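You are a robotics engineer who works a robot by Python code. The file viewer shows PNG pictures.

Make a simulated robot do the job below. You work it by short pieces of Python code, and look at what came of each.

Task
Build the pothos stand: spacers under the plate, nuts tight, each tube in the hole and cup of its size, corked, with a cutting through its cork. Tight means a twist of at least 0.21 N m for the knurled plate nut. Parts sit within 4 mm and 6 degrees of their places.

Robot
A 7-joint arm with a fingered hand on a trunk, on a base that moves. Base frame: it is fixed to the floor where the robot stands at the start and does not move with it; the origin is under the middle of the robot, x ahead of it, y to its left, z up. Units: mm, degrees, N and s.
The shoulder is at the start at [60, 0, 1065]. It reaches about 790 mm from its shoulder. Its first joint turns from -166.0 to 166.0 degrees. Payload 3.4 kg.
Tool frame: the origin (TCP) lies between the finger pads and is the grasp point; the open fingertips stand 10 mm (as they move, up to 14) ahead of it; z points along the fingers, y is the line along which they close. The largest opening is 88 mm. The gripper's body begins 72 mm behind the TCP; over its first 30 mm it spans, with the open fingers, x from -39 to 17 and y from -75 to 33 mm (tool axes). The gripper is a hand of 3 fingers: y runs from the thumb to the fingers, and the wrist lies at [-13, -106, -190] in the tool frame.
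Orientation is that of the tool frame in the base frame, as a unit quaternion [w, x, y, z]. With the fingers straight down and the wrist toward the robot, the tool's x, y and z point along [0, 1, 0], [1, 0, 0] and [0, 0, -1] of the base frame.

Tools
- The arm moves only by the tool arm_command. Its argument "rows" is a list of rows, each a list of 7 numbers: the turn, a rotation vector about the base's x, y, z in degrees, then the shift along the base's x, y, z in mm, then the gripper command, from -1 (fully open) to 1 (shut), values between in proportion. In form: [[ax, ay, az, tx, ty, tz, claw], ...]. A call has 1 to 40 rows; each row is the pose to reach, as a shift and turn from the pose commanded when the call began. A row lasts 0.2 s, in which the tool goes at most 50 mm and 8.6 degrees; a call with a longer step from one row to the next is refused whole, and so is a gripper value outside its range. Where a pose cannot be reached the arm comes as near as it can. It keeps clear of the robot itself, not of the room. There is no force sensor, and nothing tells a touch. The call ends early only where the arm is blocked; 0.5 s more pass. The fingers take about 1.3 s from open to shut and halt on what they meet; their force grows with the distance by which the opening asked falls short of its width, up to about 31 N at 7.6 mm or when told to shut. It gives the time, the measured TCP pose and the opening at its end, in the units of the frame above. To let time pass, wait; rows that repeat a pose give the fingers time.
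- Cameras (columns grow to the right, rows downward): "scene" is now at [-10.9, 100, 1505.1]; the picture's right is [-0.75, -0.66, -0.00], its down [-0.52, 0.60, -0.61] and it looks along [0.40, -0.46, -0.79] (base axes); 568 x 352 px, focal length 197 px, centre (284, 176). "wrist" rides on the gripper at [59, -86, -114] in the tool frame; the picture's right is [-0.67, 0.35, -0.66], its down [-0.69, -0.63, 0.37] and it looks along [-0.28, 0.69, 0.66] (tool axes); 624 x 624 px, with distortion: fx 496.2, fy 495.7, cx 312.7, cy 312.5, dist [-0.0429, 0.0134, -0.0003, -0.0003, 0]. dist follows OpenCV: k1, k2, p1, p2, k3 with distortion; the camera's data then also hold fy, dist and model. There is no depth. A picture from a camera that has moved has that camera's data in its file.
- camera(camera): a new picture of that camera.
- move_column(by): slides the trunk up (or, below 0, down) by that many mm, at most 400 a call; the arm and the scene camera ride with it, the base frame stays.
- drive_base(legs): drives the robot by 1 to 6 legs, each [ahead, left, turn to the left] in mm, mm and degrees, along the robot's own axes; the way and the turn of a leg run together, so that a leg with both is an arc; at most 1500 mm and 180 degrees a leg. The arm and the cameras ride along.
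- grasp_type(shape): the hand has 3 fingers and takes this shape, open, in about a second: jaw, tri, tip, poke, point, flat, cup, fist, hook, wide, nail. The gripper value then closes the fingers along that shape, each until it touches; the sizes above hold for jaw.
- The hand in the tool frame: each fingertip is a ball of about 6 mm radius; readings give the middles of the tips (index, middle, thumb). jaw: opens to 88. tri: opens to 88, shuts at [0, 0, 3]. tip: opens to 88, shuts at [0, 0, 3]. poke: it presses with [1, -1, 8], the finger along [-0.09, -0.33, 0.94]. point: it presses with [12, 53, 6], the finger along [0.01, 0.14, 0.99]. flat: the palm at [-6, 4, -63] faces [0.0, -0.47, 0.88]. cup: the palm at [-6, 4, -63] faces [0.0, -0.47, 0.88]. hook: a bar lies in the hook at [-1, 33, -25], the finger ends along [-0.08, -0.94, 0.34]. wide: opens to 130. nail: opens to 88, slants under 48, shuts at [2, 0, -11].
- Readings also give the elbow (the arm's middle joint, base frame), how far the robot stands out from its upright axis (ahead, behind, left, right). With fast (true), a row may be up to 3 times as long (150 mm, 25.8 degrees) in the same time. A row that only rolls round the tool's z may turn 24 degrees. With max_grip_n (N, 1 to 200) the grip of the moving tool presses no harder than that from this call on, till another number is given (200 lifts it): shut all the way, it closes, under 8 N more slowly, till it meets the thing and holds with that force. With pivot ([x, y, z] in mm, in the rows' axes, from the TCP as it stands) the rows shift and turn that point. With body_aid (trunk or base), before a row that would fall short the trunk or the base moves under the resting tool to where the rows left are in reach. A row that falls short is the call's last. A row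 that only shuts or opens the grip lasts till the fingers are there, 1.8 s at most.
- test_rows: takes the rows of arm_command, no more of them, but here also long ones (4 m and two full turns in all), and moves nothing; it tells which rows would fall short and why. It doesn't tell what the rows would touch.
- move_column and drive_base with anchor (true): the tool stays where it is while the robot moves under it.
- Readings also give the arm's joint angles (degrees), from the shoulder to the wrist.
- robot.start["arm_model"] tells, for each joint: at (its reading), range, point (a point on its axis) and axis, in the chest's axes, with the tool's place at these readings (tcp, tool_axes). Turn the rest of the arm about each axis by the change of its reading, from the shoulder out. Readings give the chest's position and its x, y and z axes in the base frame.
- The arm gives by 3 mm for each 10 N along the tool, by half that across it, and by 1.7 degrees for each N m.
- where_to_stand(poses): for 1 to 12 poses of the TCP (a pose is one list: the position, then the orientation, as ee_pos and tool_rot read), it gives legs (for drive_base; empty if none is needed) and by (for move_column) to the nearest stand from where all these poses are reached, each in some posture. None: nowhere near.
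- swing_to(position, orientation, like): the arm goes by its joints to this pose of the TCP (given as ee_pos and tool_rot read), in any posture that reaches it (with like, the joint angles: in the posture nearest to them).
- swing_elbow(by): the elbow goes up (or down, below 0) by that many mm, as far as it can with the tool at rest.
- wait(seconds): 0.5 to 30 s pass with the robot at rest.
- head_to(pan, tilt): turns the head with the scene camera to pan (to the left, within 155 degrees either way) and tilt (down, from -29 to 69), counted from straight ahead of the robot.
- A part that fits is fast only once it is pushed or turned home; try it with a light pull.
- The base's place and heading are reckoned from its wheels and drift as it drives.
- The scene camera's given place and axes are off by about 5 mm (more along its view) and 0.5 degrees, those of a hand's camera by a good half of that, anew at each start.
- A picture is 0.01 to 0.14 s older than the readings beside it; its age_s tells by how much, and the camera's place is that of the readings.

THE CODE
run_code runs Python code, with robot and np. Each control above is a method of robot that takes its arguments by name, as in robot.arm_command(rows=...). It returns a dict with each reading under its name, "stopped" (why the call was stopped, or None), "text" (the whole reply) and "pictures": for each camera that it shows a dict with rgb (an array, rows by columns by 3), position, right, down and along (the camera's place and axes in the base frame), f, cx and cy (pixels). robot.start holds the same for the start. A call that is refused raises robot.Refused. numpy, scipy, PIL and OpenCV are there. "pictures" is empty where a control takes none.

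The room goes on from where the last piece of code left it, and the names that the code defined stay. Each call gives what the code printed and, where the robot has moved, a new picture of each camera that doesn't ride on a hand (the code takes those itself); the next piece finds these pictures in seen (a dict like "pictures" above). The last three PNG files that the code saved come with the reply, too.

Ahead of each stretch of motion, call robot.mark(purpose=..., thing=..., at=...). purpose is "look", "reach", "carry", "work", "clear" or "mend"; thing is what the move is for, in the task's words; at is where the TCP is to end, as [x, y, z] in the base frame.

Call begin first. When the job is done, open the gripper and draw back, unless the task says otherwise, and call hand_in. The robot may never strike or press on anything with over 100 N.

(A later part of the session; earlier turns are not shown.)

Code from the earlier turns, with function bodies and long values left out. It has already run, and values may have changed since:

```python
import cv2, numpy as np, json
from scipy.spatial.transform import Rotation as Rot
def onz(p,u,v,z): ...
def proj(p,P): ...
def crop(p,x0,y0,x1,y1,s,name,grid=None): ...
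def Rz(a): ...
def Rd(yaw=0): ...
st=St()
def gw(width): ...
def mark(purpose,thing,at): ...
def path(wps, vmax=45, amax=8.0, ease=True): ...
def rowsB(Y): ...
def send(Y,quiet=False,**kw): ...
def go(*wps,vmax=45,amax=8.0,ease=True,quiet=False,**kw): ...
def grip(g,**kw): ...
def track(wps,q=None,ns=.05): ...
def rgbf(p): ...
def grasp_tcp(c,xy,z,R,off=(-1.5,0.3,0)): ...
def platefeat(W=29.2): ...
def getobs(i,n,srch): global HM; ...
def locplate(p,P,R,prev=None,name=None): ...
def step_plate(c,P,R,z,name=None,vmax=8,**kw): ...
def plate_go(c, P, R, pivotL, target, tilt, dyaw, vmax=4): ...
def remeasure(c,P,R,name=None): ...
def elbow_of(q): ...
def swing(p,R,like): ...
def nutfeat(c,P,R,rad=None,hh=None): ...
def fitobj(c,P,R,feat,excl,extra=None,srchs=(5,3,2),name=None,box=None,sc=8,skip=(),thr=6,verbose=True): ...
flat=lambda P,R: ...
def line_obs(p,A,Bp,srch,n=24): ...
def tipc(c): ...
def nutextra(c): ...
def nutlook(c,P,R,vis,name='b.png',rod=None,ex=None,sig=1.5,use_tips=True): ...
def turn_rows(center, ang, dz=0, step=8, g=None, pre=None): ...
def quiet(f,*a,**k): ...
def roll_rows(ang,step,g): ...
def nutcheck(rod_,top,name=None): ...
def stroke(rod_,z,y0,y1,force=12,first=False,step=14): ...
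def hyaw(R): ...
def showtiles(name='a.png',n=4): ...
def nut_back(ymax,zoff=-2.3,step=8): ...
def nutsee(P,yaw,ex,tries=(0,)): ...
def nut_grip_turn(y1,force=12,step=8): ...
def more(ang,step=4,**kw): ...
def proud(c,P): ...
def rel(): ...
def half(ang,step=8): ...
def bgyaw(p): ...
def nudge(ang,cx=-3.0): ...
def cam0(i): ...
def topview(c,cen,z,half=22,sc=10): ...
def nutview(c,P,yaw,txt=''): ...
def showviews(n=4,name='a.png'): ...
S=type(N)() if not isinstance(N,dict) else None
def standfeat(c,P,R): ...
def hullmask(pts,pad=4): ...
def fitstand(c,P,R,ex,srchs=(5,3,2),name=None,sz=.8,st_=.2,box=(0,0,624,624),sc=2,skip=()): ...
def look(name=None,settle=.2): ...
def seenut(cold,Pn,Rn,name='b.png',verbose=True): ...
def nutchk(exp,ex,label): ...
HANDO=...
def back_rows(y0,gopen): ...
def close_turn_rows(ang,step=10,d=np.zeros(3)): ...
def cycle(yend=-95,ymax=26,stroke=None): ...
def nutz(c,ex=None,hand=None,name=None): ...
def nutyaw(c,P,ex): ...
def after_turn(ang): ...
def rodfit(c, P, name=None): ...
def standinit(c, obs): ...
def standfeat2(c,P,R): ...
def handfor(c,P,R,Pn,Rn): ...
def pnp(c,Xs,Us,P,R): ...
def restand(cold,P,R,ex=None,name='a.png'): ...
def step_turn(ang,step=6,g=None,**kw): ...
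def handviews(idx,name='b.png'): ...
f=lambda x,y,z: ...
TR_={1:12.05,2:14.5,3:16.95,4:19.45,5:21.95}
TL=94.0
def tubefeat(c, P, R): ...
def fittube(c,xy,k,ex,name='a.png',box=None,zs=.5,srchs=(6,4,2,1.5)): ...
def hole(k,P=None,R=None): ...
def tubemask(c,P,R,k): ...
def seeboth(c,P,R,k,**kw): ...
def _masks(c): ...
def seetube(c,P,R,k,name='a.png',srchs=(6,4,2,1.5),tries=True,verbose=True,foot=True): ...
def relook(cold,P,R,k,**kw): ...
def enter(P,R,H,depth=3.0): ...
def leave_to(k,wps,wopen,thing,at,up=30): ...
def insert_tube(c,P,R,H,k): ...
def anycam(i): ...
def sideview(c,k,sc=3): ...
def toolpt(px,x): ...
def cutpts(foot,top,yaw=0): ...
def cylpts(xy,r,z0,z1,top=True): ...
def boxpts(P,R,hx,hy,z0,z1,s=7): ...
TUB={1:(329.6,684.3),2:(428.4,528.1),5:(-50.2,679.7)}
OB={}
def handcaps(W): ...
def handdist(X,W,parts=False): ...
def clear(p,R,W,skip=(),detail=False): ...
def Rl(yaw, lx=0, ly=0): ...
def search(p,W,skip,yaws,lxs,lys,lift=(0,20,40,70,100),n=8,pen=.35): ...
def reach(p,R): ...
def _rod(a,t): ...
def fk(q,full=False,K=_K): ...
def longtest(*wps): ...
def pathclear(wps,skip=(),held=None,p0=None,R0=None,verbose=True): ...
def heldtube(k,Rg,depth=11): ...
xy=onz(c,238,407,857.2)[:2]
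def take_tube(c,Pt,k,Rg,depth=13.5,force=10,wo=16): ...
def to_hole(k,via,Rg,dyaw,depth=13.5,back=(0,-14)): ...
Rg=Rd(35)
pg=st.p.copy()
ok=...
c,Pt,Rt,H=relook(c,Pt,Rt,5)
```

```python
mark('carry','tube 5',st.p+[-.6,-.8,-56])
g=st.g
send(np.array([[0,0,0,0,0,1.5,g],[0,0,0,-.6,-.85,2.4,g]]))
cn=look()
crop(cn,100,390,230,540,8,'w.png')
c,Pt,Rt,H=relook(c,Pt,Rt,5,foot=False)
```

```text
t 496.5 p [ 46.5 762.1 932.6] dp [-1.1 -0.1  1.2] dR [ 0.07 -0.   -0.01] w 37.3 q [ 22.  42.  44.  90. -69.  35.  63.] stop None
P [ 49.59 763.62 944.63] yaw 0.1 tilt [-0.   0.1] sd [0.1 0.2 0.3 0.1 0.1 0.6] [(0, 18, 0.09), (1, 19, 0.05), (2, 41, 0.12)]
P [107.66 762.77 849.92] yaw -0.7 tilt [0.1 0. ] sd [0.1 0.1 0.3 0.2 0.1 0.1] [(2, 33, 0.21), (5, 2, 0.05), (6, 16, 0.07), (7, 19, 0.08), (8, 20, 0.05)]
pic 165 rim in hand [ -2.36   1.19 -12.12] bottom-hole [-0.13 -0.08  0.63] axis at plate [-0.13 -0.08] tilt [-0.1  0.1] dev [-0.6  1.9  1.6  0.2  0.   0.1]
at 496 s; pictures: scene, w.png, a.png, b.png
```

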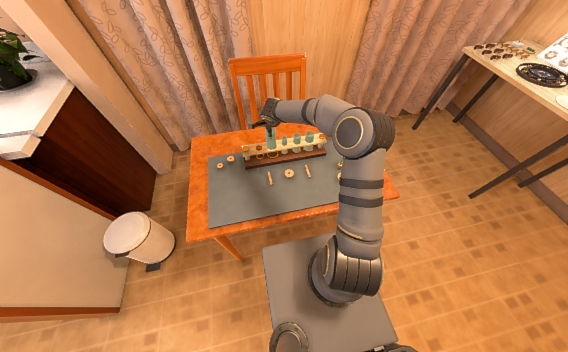

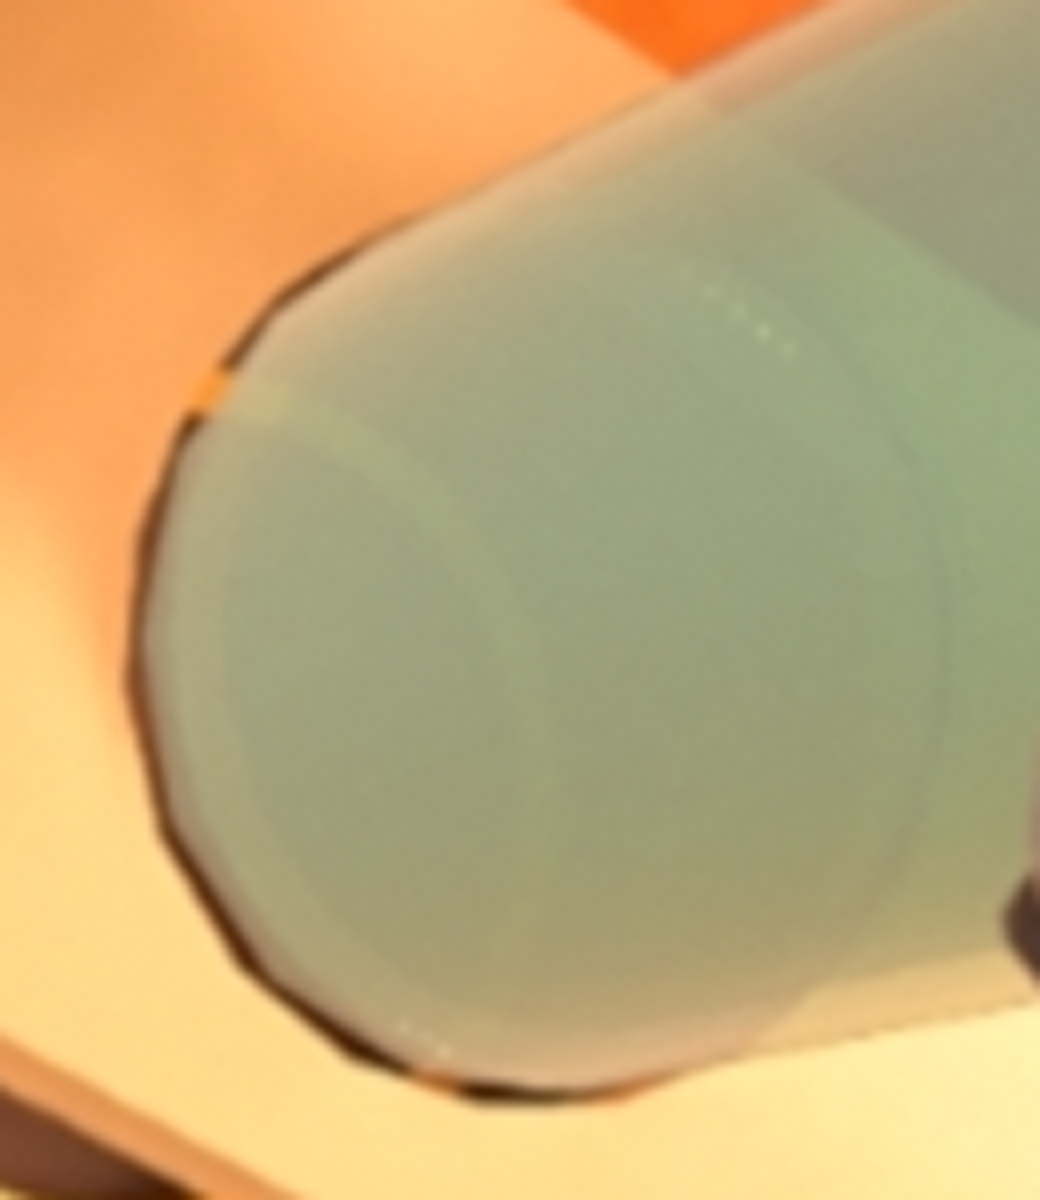

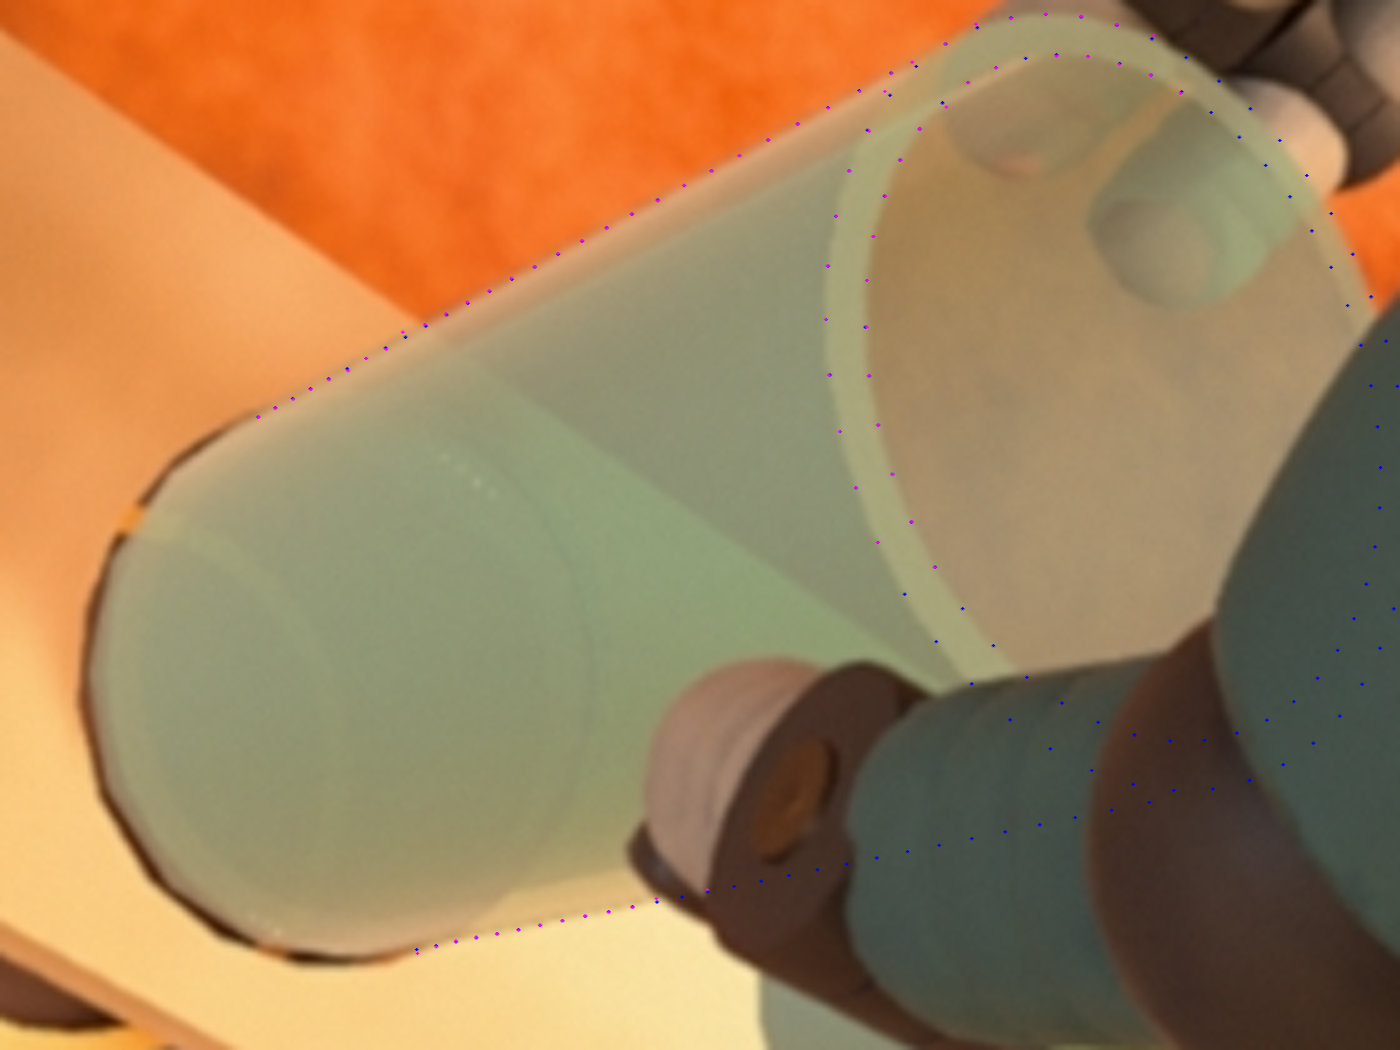

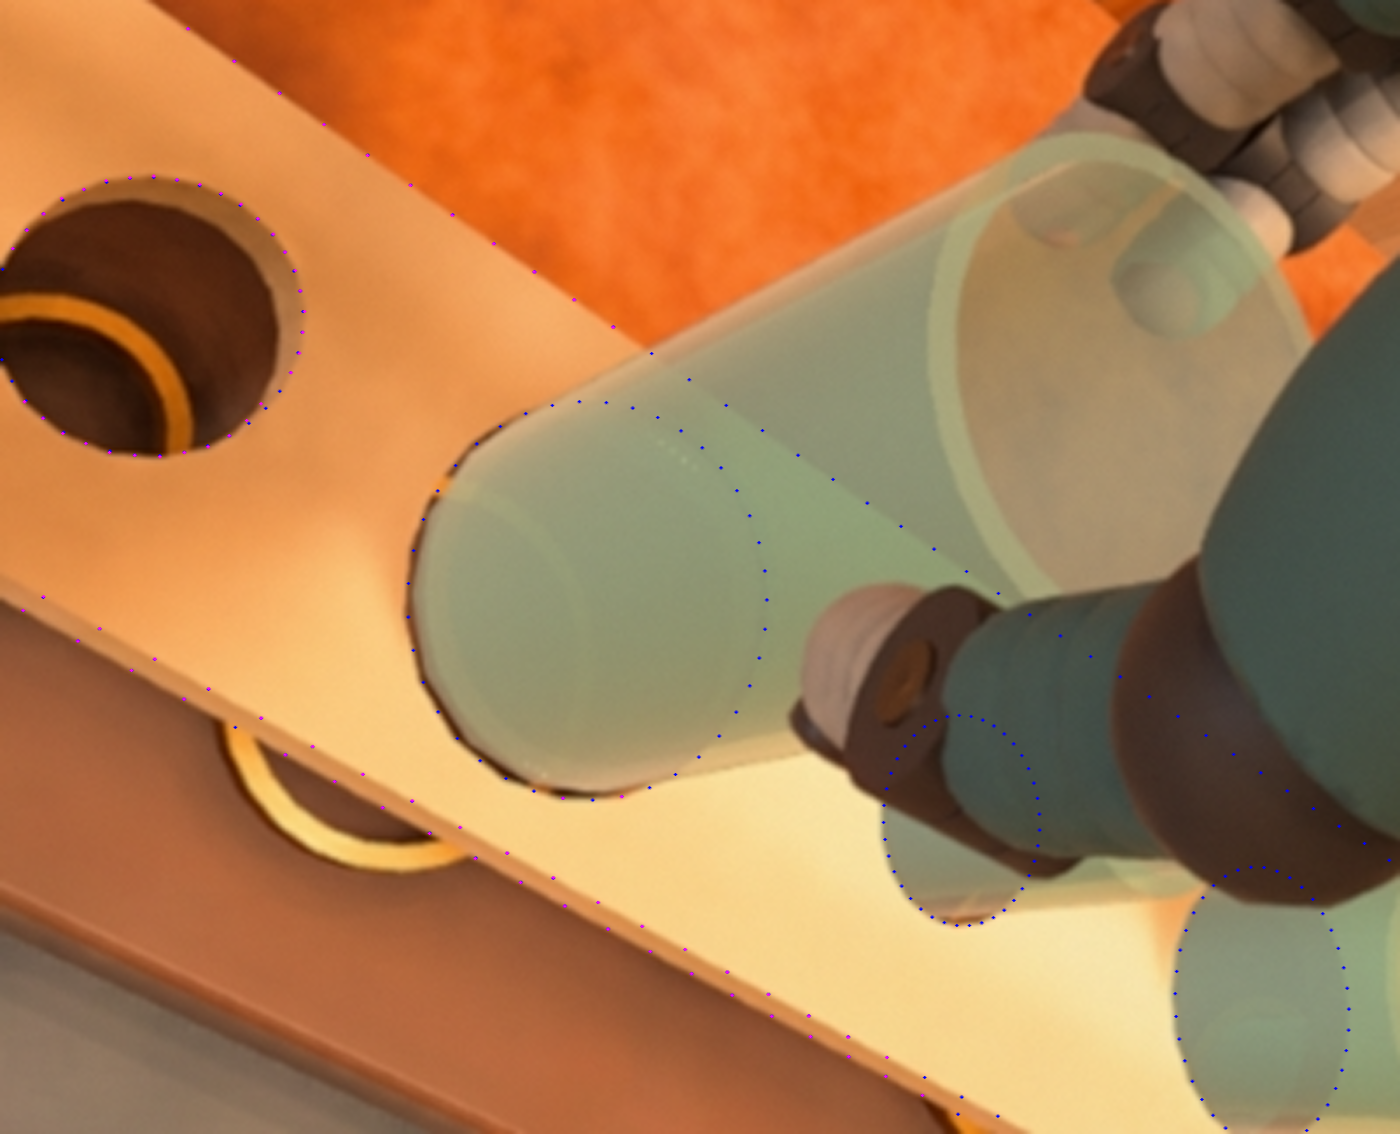

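```python
def finish_tube(c,P,R,H,k,first=4.6):
    g=st.g; z0=(c['Rt'].T@(P-c['t']))[2]
    send(np.array([[0,0,0,0,0,-1.5,g],[0,0,0,0,0,-first,g]]))
    c,P,R,H=relook(c,P,R,k,foot=False,verbose=False); z1=(c['Rt'].T@(P-c['t']))[2]; e=(P-TL*R[:,2]-H)
    if z0-z1>.9 or e[2]>-1.8: print('not entered'); return False,c,P,R,H
    d=np.r_[-e[:2]*.7,0]; dz=-58.4-e[2]
    rows=[[0,0,0,*d[:2],z,st.g] for z in [-4,-14,-25,-36,dz+11,dz+6.5,dz+3.5,dz+1.3,dz]]
    send(np.array(rows))
    c,P,R,H=relook(c,P,R,k,foot=False,verbose=False); print('rim over plate',round(P[2]-H[2],2))
    return abs(P[2]-H[2]-36.4)<1.3,c,P,R,H
ok,c,Pt,Rt,H=finish_tube(c,Pt,Rt,H,5); print(ok)
```

```text
t 497.2 p [ 47.3 762.8 927.1] dp [-0.3  0.5  0.3] dR [ 0.07 -0.   -0.01] w 37.3 q [ 21.  42.  43.  90. -70.  35.  63.] stop None
P [107.9  762.36 848.67] yaw -0.8 tilt [0.  0.1] sd [0.1 0.1 0.3 0.2 0.1 0.1] [(8, 22, 0.05), (2, 34, 0.17), (6, 15, 0.1), (7, 19, 0.08)]
pic 166 rim in hand [ -2.34   1.12 -12.18] bottom-hole [ 0.1  -0.22 -3.26] axis at plate [ 0.11 -0.22] tilt [0. 0.] dev [ 0.2  0.3  0.9  0.2  0.1 -0. ]
t 499.4 p [ 46.9 762.  872.8] dp [-0.7 -0.3  1.1] dR [ 0.16 -0.07 -0.01] w 37.3 q [ 17.  47.  37.  91. -80.  30.  74.] stop None
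P [106.99 762.36 849.  ] yaw -0.8 tilt [0.1 0.2] sd [0.  0.1 0.3 0.1 0.1 0.1] [(8, 15, 0.05), (2, 39, 0.24), (6, 17, 0.11), (7, 12, 0.08)]
pic 167 rim in hand [ -2.43   1.11 -12.77] bottom-hole [  0.92  -0.14 -57.7 ] axis at plate [ 0.67 -0.16] tilt [-0.3 -0.2] dev [-1.   0.4  1.2  0.2  0.2 -0.1]
rim over plate 36.3
True
at 499 s; pictures: scene, a.png, b.png
```

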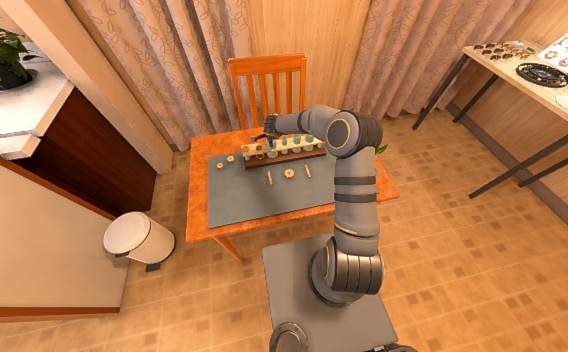

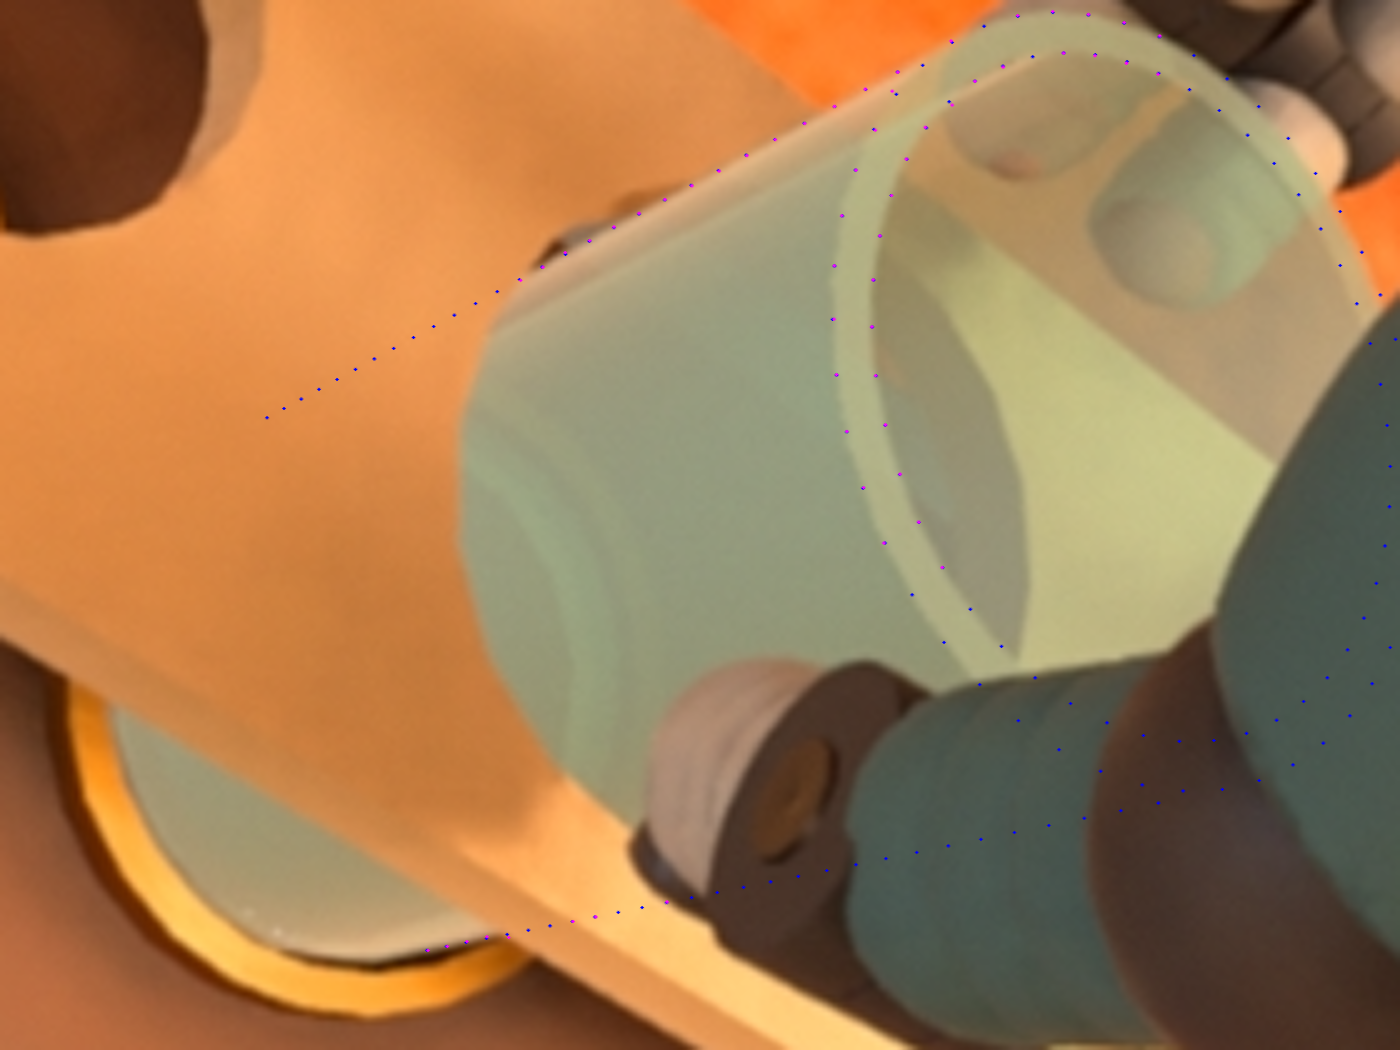

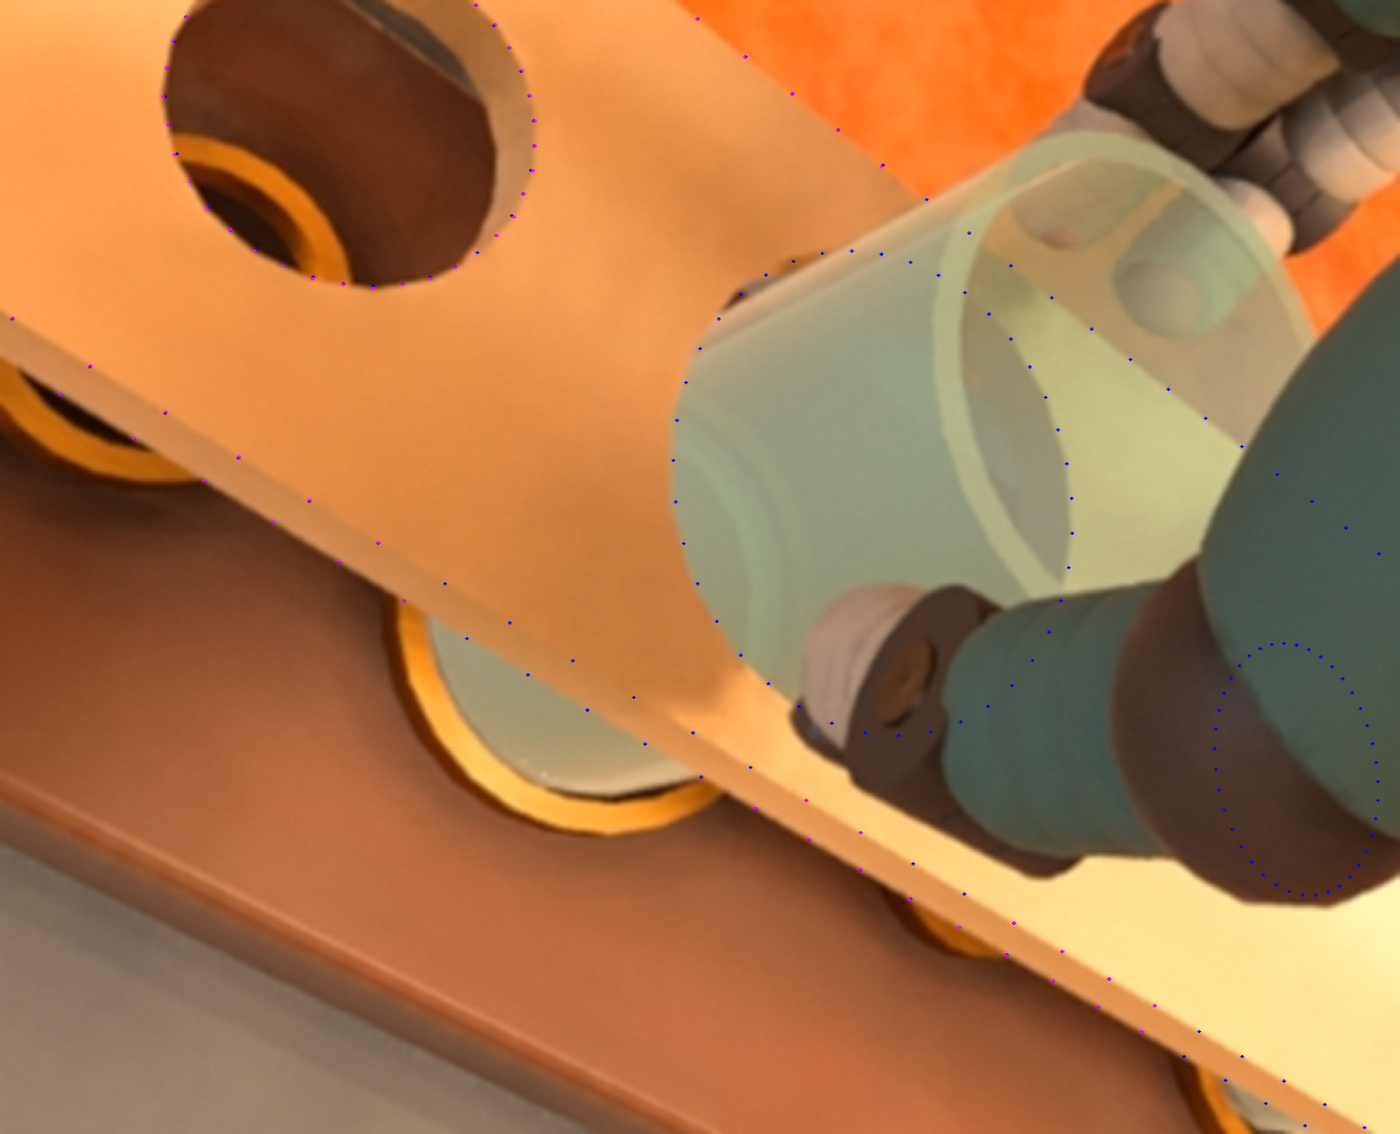

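```python
S.placed[5]=True; OB['t5']=cylpts(hole(5),TR_[5],848,885,False)
print(list(OB.keys()), TUB)
Rg=Rl(90,0,-30); print(Rg.round(2))
p2=np.array([428.4,528.1,857.2-13.5]); tg=p2-Rg@np.array([-1.2,-.3,2.5]); print(tg)
sv=st.g; st.g=gw(60)
for wps in [[(st.p+[0,0,38],st.R),((120,690,950),Rd(15)),((260,520,950),Rl(60,0,-15)),((390,470,905),Rl(88,0,-29)),(tg+[0,-25,34],Rg,gw(50))],
            [(st.p+[0,0,38],st.R),((100,690,950),Rd(15)),((220,500,950),Rl(55,0,-15)),((350,440,915),Rl(84,0,-28)),(tg+[0,-25,34],Rg,gw(50))],
            [(st.p+[0,0,38],st.R),((100,690,950),Rd(15)),((200,480,950),Rl(55,0,-15)),((330,420,925),Rl(84,0,-28)),(tg+[-10,-70,50],Rg),(tg+[0,-25,34],Rg,gw(50))]]:
    pathclear(wps,skip=('t5',)); print(longtest(*wps))
st.g=sv
```

```text
['cut1', 'hold1', 'cut2', 'hold2', 'cut3', 'hold3', 'cut4', 'hold4', 'cut5', 'hold5', 't1', 't2', 't5', 't3', 't4', 'cA', 'cB', 'cC', 'cD', 'cE', 'plate', 'base', 'nut-1', 'nut1', 'stickL', 'stickR'] {1: (329.6, 684.3), 2: (428.4, 528.1), 5: (-49.5, 678.5)}
[[-0.   -1.    0.  ]
 [-0.87  0.    0.5 ]
 [-0.5   0.   -0.87]]
[428.1        525.81076952 845.26506351]
hand (0.2, 'cut1', 'mtip', [330.0, 485.0, 933.0]) | held None
every row is in reach
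hand (20.4, 'cut1', 'mprox', [423.0, 494.0, 882.0]) | held None
every row is in reach
hand (21.3, 'cut1', 'mprox', [428.0, 501.0, 879.0]) | held None
every row is in reach
at 499 s; pictures: scene
```

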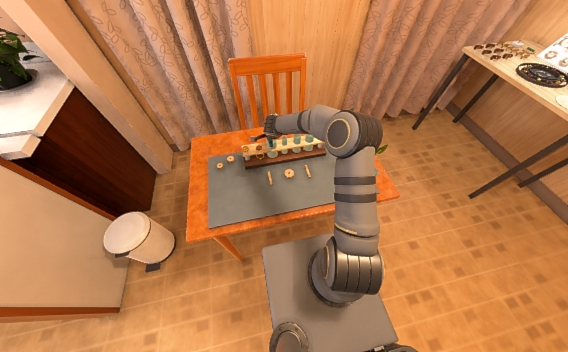

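```python
mark('clear','tube 5',st.p+[0,0,38])
grip(gw(60))
wps=[(st.p+[0,0,38],st.R),((100,690,950),Rd(15)),((210,490,950),Rl(55,0,-15)),((340,428,920),Rl(84,0,-28)),(tg+[-5,-60,46],Rg),(tg+[0,-25,34],Rg,gw(50))]
print(pathclear(wps,skip=('t5',)))
o=track(wps); print(o[::2].round(0))
Y=path(wps); print(robot.test_rows(rows=rowsB(Y))['text'][:300])
```

```text
t 500.8 p [ 47.9 762.1 871. ] dp [ 0.3 -0.2 -0.7] dR [ 0.07 -0.   -0.01] w 59.5 q [ 17.  47.  37.  91. -80.  30.  74.] stop None
hand (21.3, 'cut1', 'mprox', [428.0, 501.0, 879.0]) | held None
21.3
[[  19.   45.   39.   91.  -76.   31.   70.    0.]
 [  38.   36.   53.  101.  -61.   27.   43.    0.]
 [  66.   38.   73.  113.  -50.   25.   11.    0.]
 [  95.   45.   93.  129.  -49.   27.  -13.    0.]
 [ 118.   62.  103.  141.  -51.   39.  -37.    0.]
 [ 130.   79.  103.  140.  -50.   55.  -66.    0.]
 [ 136.   89.   99.  132.  -47.   69.  -95.    0.]
 [ 129.   91.   93.  111.  -45.   81. -119.    0.]
 [ 112.   90.   88.   89.  -44.   83. -129.    0.]]
every row is in reach
fingertips at the last pose, as now bent (base frame): [[309.0, -553.0, 874.0], [321.0, -558.0, 882.0], [286.0, -621.0, 877.0]]
at 501 s; pictures: scene
```

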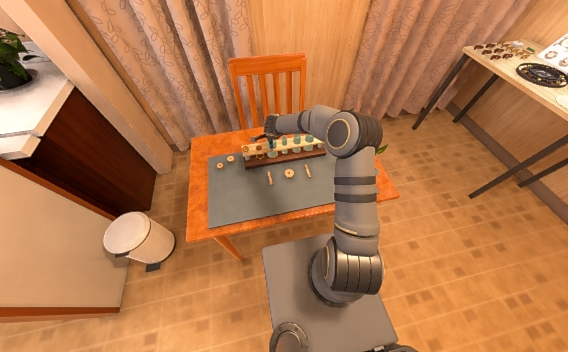

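```python
mark('reach','tube 2',tg)
send(Y)
c=look('w.png')
print(proj(c,[[428.4,528.1,857.2],[428.4,528.1,763.3]]))
```

```text
t 505.4 p [430.1 501.7 878.1] dp [ 2.   0.9 -1.2] dR [-0.01  0.04  0.16] w 50.5 q [ 109.   97.   94.   86.  -52.   86. -125.] stop None
[[260.77084913 460.30178897]
 [ 73.53860214 424.58300283]]
at 505 s; pictures: scene, w.png
```

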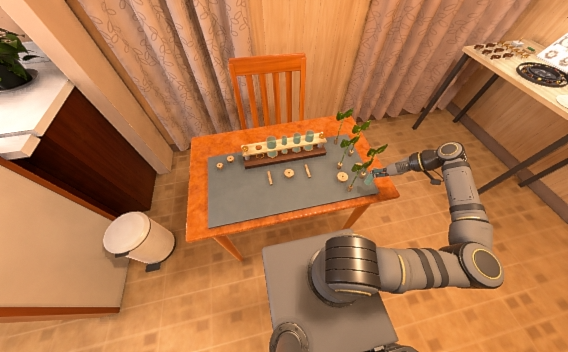

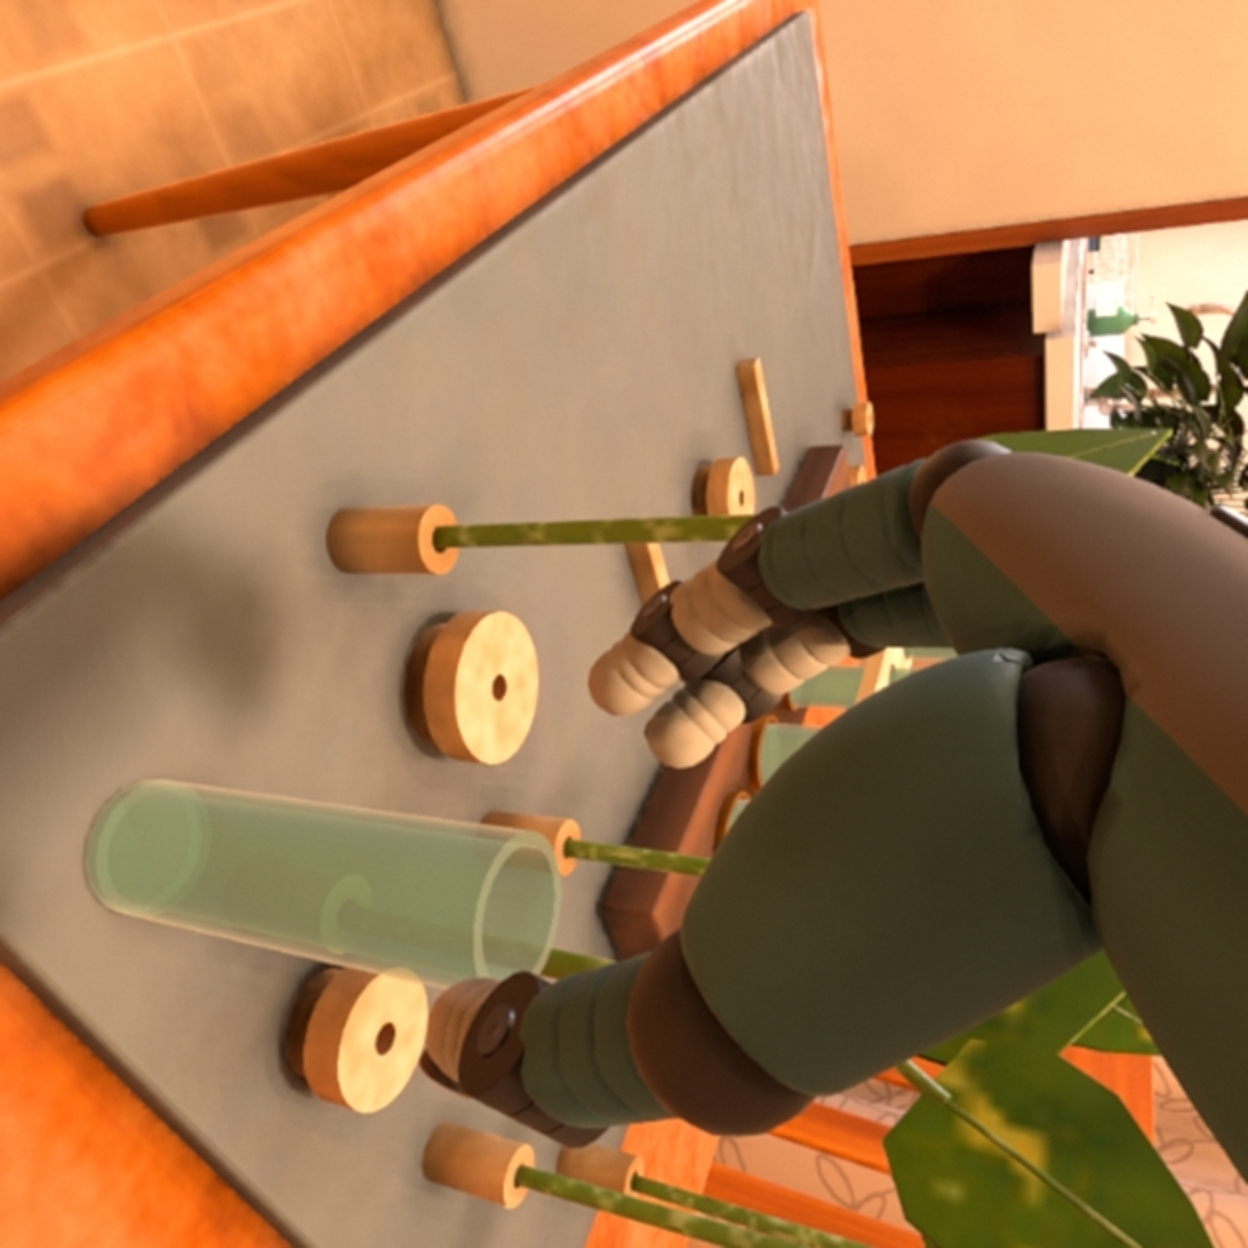

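```python
c168=c; print(c['i'])
xy=onz(c,(258.5,455.5),857.2)
print(xy)
Pt,Rt=fittube(c,np.ravel(xy)[:2],2,[HANDO],box=(20,370,320,520))
```

```text
168
Traceback (most recent call last):
  File "code191", line 2, in <module>
    xy=onz(c,(258.5,455.5),857.2)
TypeError: onz() missing 1 required positional argument: 'z'
at 505 s; pictures: none, as the robot has not moved
```

```python
xy=onz(c,258.5,455.5,857.2)
print(xy)
Pt,Rt=fittube(c,np.ravel(xy)[:2],2,[HANDO],box=(20,370,320,520))
```

```text
[428.33041182 525.46670964 857.2       ]
P [428.15 526.74 857.14] yaw 0.0 tilt [-0.2  0.2] sd [0.1 0.2 0.1 0.1 0.1 0.6] [(0, 31, 0.15), (1, 31, 0.12), (2, 52, 0.11), (3, 23, 0.22)]
at 505 s; pictures: a.png
```

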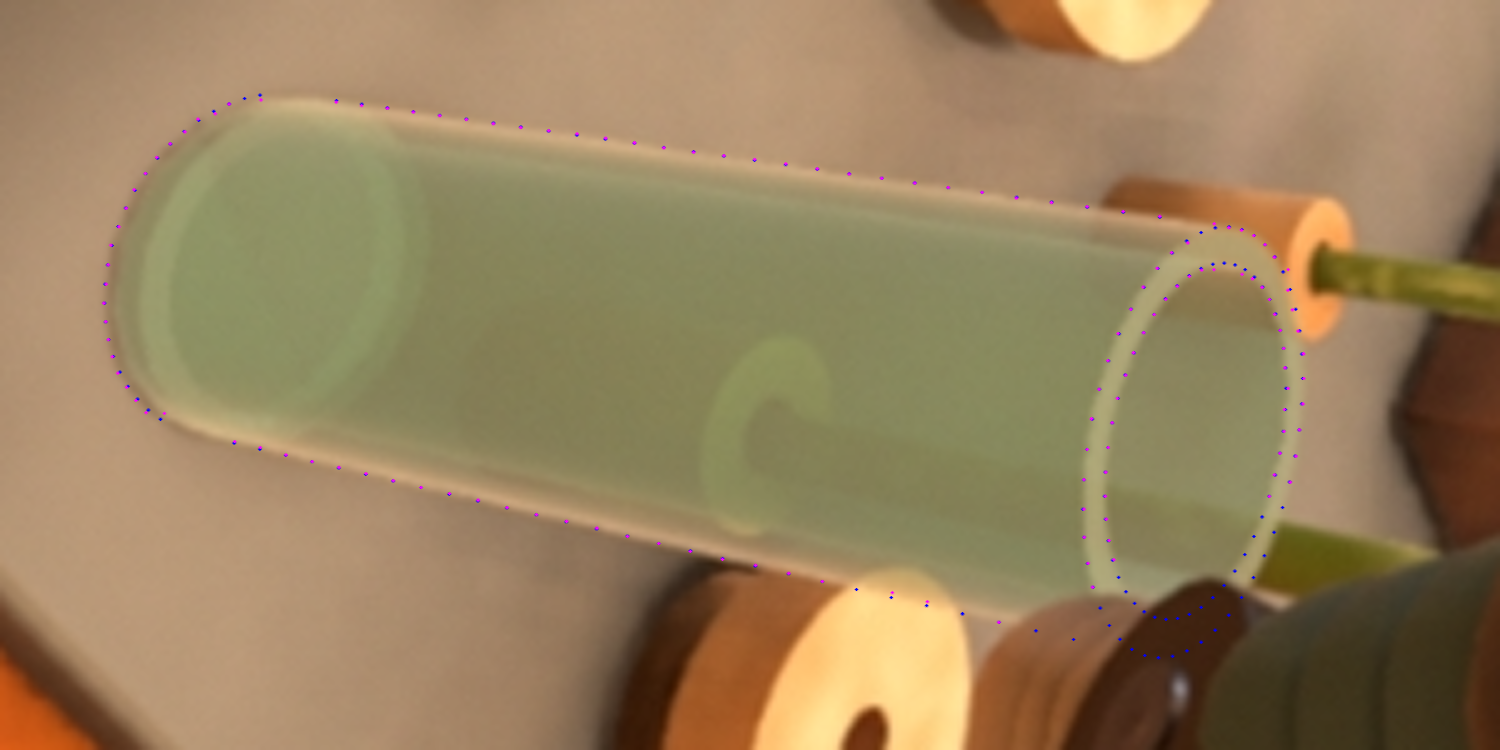

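```python
tg=grasp_tcp(c,Pt[:2],Pt[2]-13.5,Rg,off=(-1.2,-0.3,2.5)); mark('reach','tube 2',tg); print(tg,st.p)
go((tg+[0,-8,14],Rg),(tg,Rg,gw(45)),vmax=15)
cb=look(); 
P_,R_=fittube(cb,Pt[:2],2,[HANDO],name='a.png',box=(60,330,340,520)); print('in hand',(cb['Rt'].T@(P_-[0,0,13.5]-cb['t'])).round(1))
```

```text
[426.53883418 524.61073198 845.81146223] [428.1        500.81076952 879.26506351]
t 506.7 p [426.4 523.5 845.2] dp [-0.2 -1.2 -0.6] dR [-0.1  -0.09  0.12] w 45.4 q [ 105.  100.   92.   82.  -54.   84. -126.] stop None
P [428.63 526.57 856.97] yaw 0.0 tilt [ 0.2 -0.4] sd [0.2 0.2 0.1 0.1 0.1 0.6] [(0, 14, 0.1), (1, 16, 0.07), (2, 49, 0.1), (3, 24, 0.18)]
in hand [-1.7 -1.7  3.2]
at 507 s; pictures: scene, a.png
```

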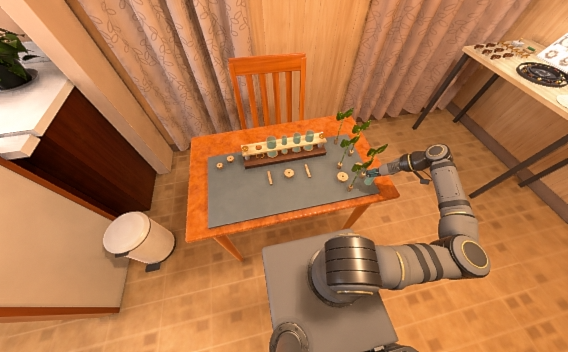

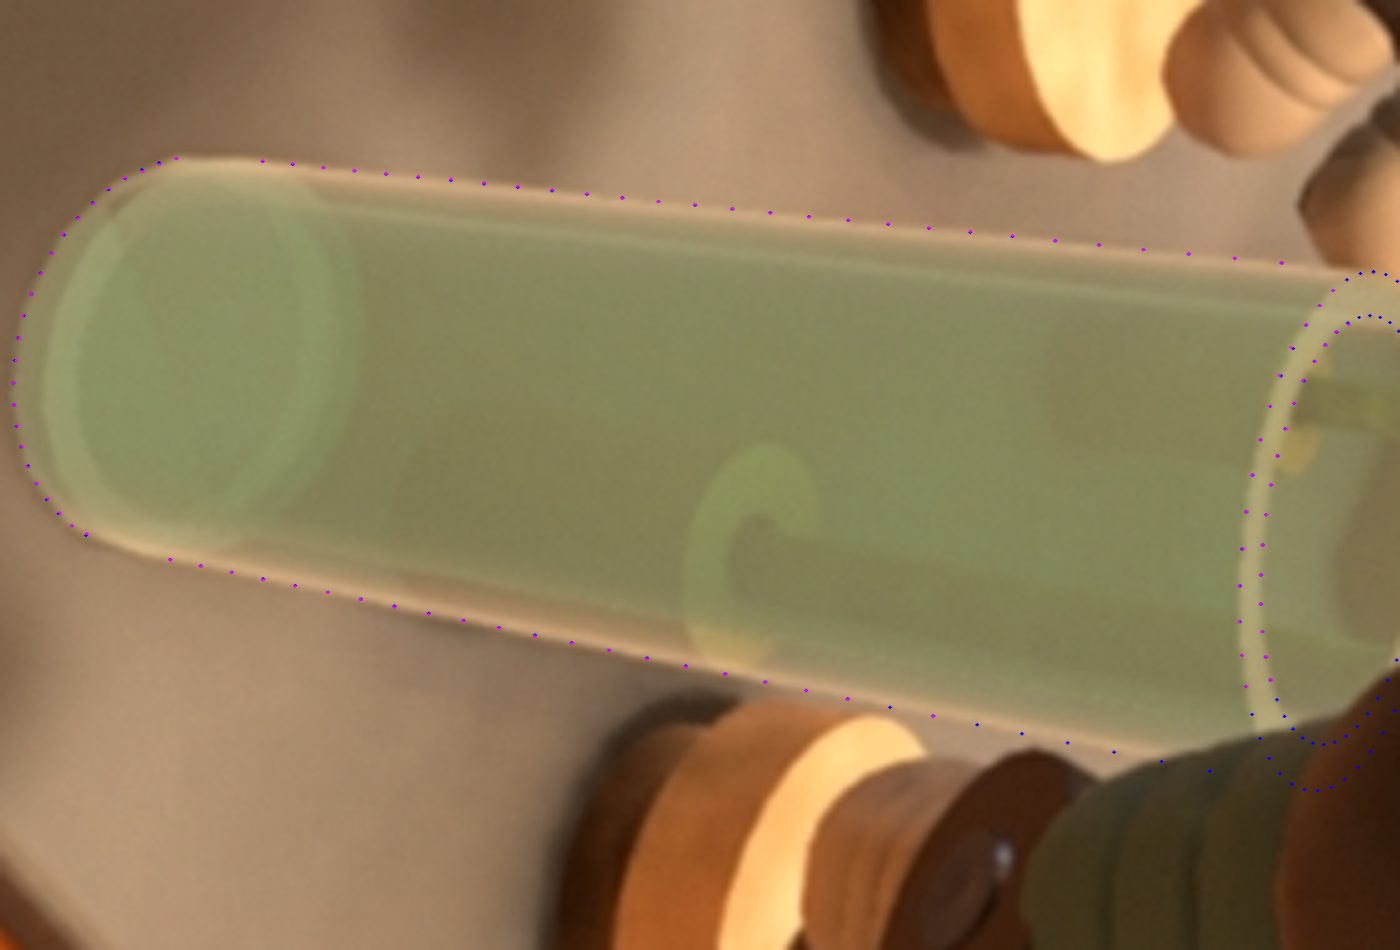

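```python
send(np.array([[0,0,0,.9,.4,0,gw(38)]]),quiet=True) if False else None
r=grip(gw(18),max_grip_n=10); print(r['fingertips'])
cg=look(); P_,R_=seetube(cg,P_,R_,2,tries=True); print('rim in hand',(cg['Rt'].T@(P_-cg['t'])).round(2))
H2=hole(2); print(H2)
for dy in (-90,-75,-60,-45,-100):
    Rn=Rz(dy)@Rg; t=H2+[0,0,TL-13.5]-Rn@np.array([-1.6,-.3,2.5])
    print(dy,[clear(t+[0,0,h],Rn,W,('t2',),True) for h,W in ((0,29),(-57.8,29),(-57.8,48))],longtest((t+[0,0,9],Rn),(t-[0,0,57.8],Rn)))
```

```text
t 507.7 p [426.1 523.7 844.7] dp [-0.5 -1.  -1.1] dR [-0.1  -0.09  0.12] w 25.6 q [ 105.  100.   92.   83.  -54.   83. -126.] stop None
[[4.3, 17.2, 2.7], [-8.8, 19.3, 3.2], [0.1, -16.7, 2.7]]
P [425.03 526.56 857.28] yaw -0.0 tilt [-2.4 -1.2] sd [0.2 0.2 0.1 0.1 0.1 0.6] [(0, 22, 0.11), (1, 25, 0.15), (2, 46, 0.25), (3, 24, 0.19)]
rim in hand [-8.58  1.62 -9.14]
[ -7.99135781 764.7147287  848.3       ]
-90 [(51.0, 't5', 'mtip'), (12.0, 'plate', 'itip'), (12.1, 'plate', 'itip')] every row is in reach
-75 [(48.3, 't5', 'ttip'), (12.2, 'plate', 'itip'), (12.1, 'plate', 'itip')] every row is in reach
-60 [(45.0, 't5', 'ttip'), (12.3, 'plate', 'itip'), (12.1, 'plate', 'itip')] every row is in reach
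-45 [(42.2, 't5', 'ttip'), (12.0, 'plate', 'itip'), (12.0, 'plate', 'itip')] every row is in reach
-100 [(48.8, 't5', 'mtip'), (12.2, 'plate', 'itip'), (12.2, 'plate', 'itip')] every row is in reach
at 508 s; pictures: scene, a.png
```

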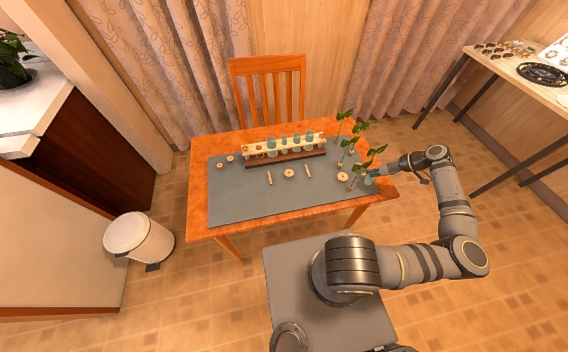

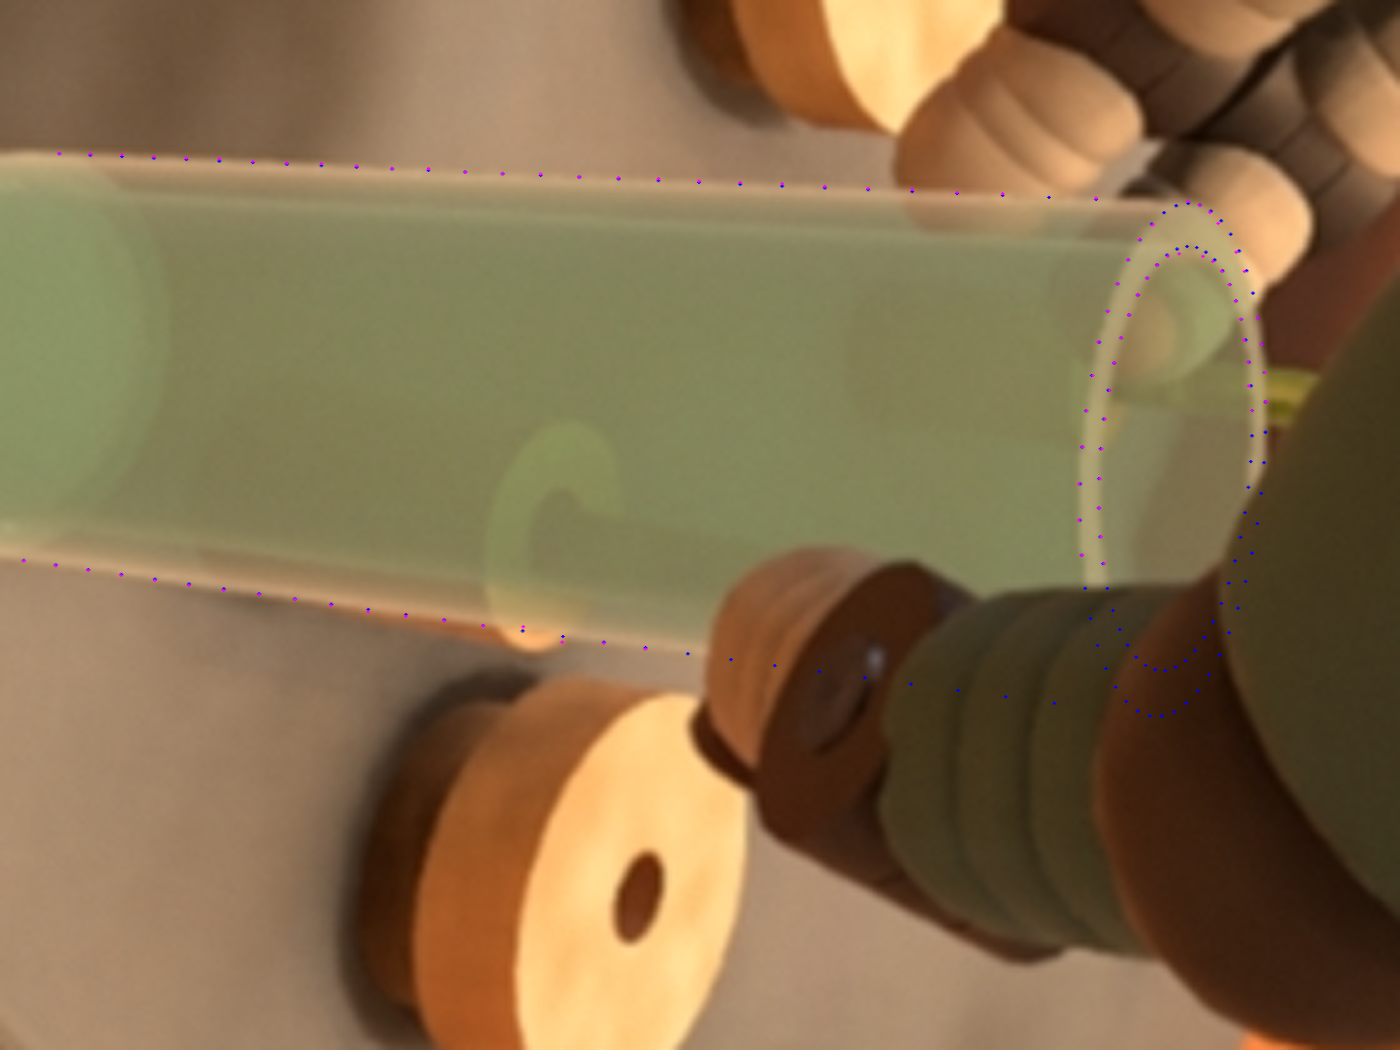

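```python
del OB['t2']
Rt2=R_; ax=R_[:,2]
# hand attitude that makes the held tube upright
n=np.cross(ax,[0,0,1]); Rf=Rot.from_rotvec(n/np.linalg.norm(n)*np.arcsin(np.linalg.norm(n))).as_matrix()
Rg2=Rf@Rg; rimh=cg['Rt'].T@(P_-cg['t'])
Rn=Rz(-82)@Rg2; t=H2+[0,0,TL]-Rn@rimh
p0=st.p.copy()
wps=[(p0+[0,-2,18],Rg),(p0+[-4,-45,42],Rg),((345,425,915),Rz(-6)@Rg2),((200,480,935),Rz(-35)@Rg2),((50,600,955),Rz(-70)@Rg2),(t+[0,-50,28],Rn),(t+[0,-14,19],Rn),(t+[0,0,9],Rn)]
pathclear(wps,held=heldtube(2,Rg,12.5))
pathclear(wps[:5],held=heldtube(2,Rg,12.5))
print(track(wps)[::2].round(0)); Y=path(wps,vmax=36); print(len(Y),robot.test_rows(rows=rowsB(Y))['text'][:200])
```

```text
hand (20.1, 'cut2', 'mtip', [427.0, 524.0, 855.0]) | held (8.8, 'plate', [-11.0, 763.0, 939.0])
hand (20.1, 'cut2', 'mtip', [427.0, 524.0, 855.0]) | held (15.1, 'hold2', [427.0, 524.0, 855.0])
[[ 106.   96.   92.   84.  -51.   83. -126.    0.]
 [ 123.   91.   92.  101.  -44.   83. -124.    0.]
 [ 138.   86.   93.  126.  -41.   70. -111.    0.]
 [ 142.   78.   97.  146.  -45.   45.  -87.    0.]
 [ 143.   55.  114.  147.  -48.   17.  -50.  161.]
 [ 164.   24.  147.  147.   33.   -5.  -81.  216.]
 [ 116.   -1.  139.  136.   93.  -23. -109.    0.]
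 [ 114.  -25.  138.  110.  132.  -26. -130.    0.]
 [ 131.  -41.  147.   86.  149.  -29. -145.    0.]]
21 would fall short: row 9, 10, 11, 12, 13, 14, 15, 16, 17, 18, 19, 20, 21 (row 9: joint 4 at its end (1 is at the shoulder); short by 24.0 mm and 5.0 degrees; another posture of the arm reaches the last
at 508 s; pictures: scene
```

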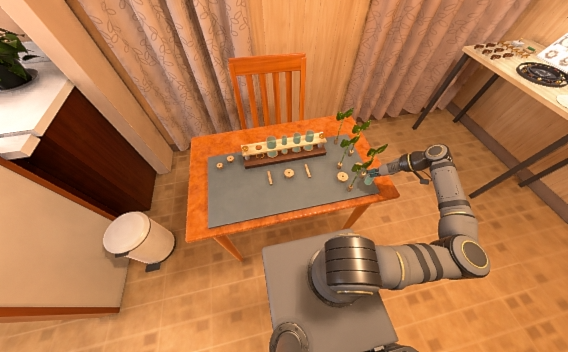

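```python
wps=[(p0+[0,-2,18],Rg),(p0+[-4,-45,42],Rg),((345,432,910),Rg2),((225,490,930),Rz(-8)@Rg2),((115,610,950),Rz(-35)@Rg2),((30,690,955),Rz(-65)@Rg2),(t+[0,-14,19],Rn),(t+[0,0,9],Rn)]
pathclear(wps,held=heldtube(2,Rg,12.5))
pathclear(wps[:6],held=heldtube(2,Rg,12.5))
print(track(wps)[::2].round(0)); Y=path(wps,vmax=36); print(len(Y),robot.test_rows(rows=rowsB(Y))['text'][:200])
```

```text
hand (20.1, 'cut2', 'mtip', [427.0, 524.0, 855.0]) | held (8.8, 'plate', [-11.0, 763.0, 939.0])
hand (20.1, 'cut2', 'mtip', [427.0, 524.0, 855.0]) | held (15.1, 'hold2', [427.0, 524.0, 855.0])
[[ 106.   96.   92.   83.  -51.   83. -126.    0.]
 [ 122.   91.   91.  100.  -45.   84. -125.    0.]
 [ 132.   87.   92.  121.  -41.   75. -117.    0.]
 [ 128.   82.   94.  134.  -41.   58. -102.    0.]
 [ 117.   69.   96.  140.  -44.   35.  -79.    0.]
 [  99.   39.   94.  138.  -44.    9.  -46.    0.]
 [  49.    8.   55.  131.  -19.   -3.  -32.    0.]
 [ -68.   23.  -56.  119.   44.    3.  -61.    0.]
 [ -78.   58.  -76.  100.   53.   26.  -32.    0.]
 [ -69.   70.  -77.   83.   51.   35.  -18.    0.]]
21 every row is in reach
fingertips at the last pose, as now bent (base frame): [[726.0, -284.0, 935.0], [725.0, -297.0, 942.0], [691.0, -279.0, 937.0]]
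at 508 s; pictures: scene
```

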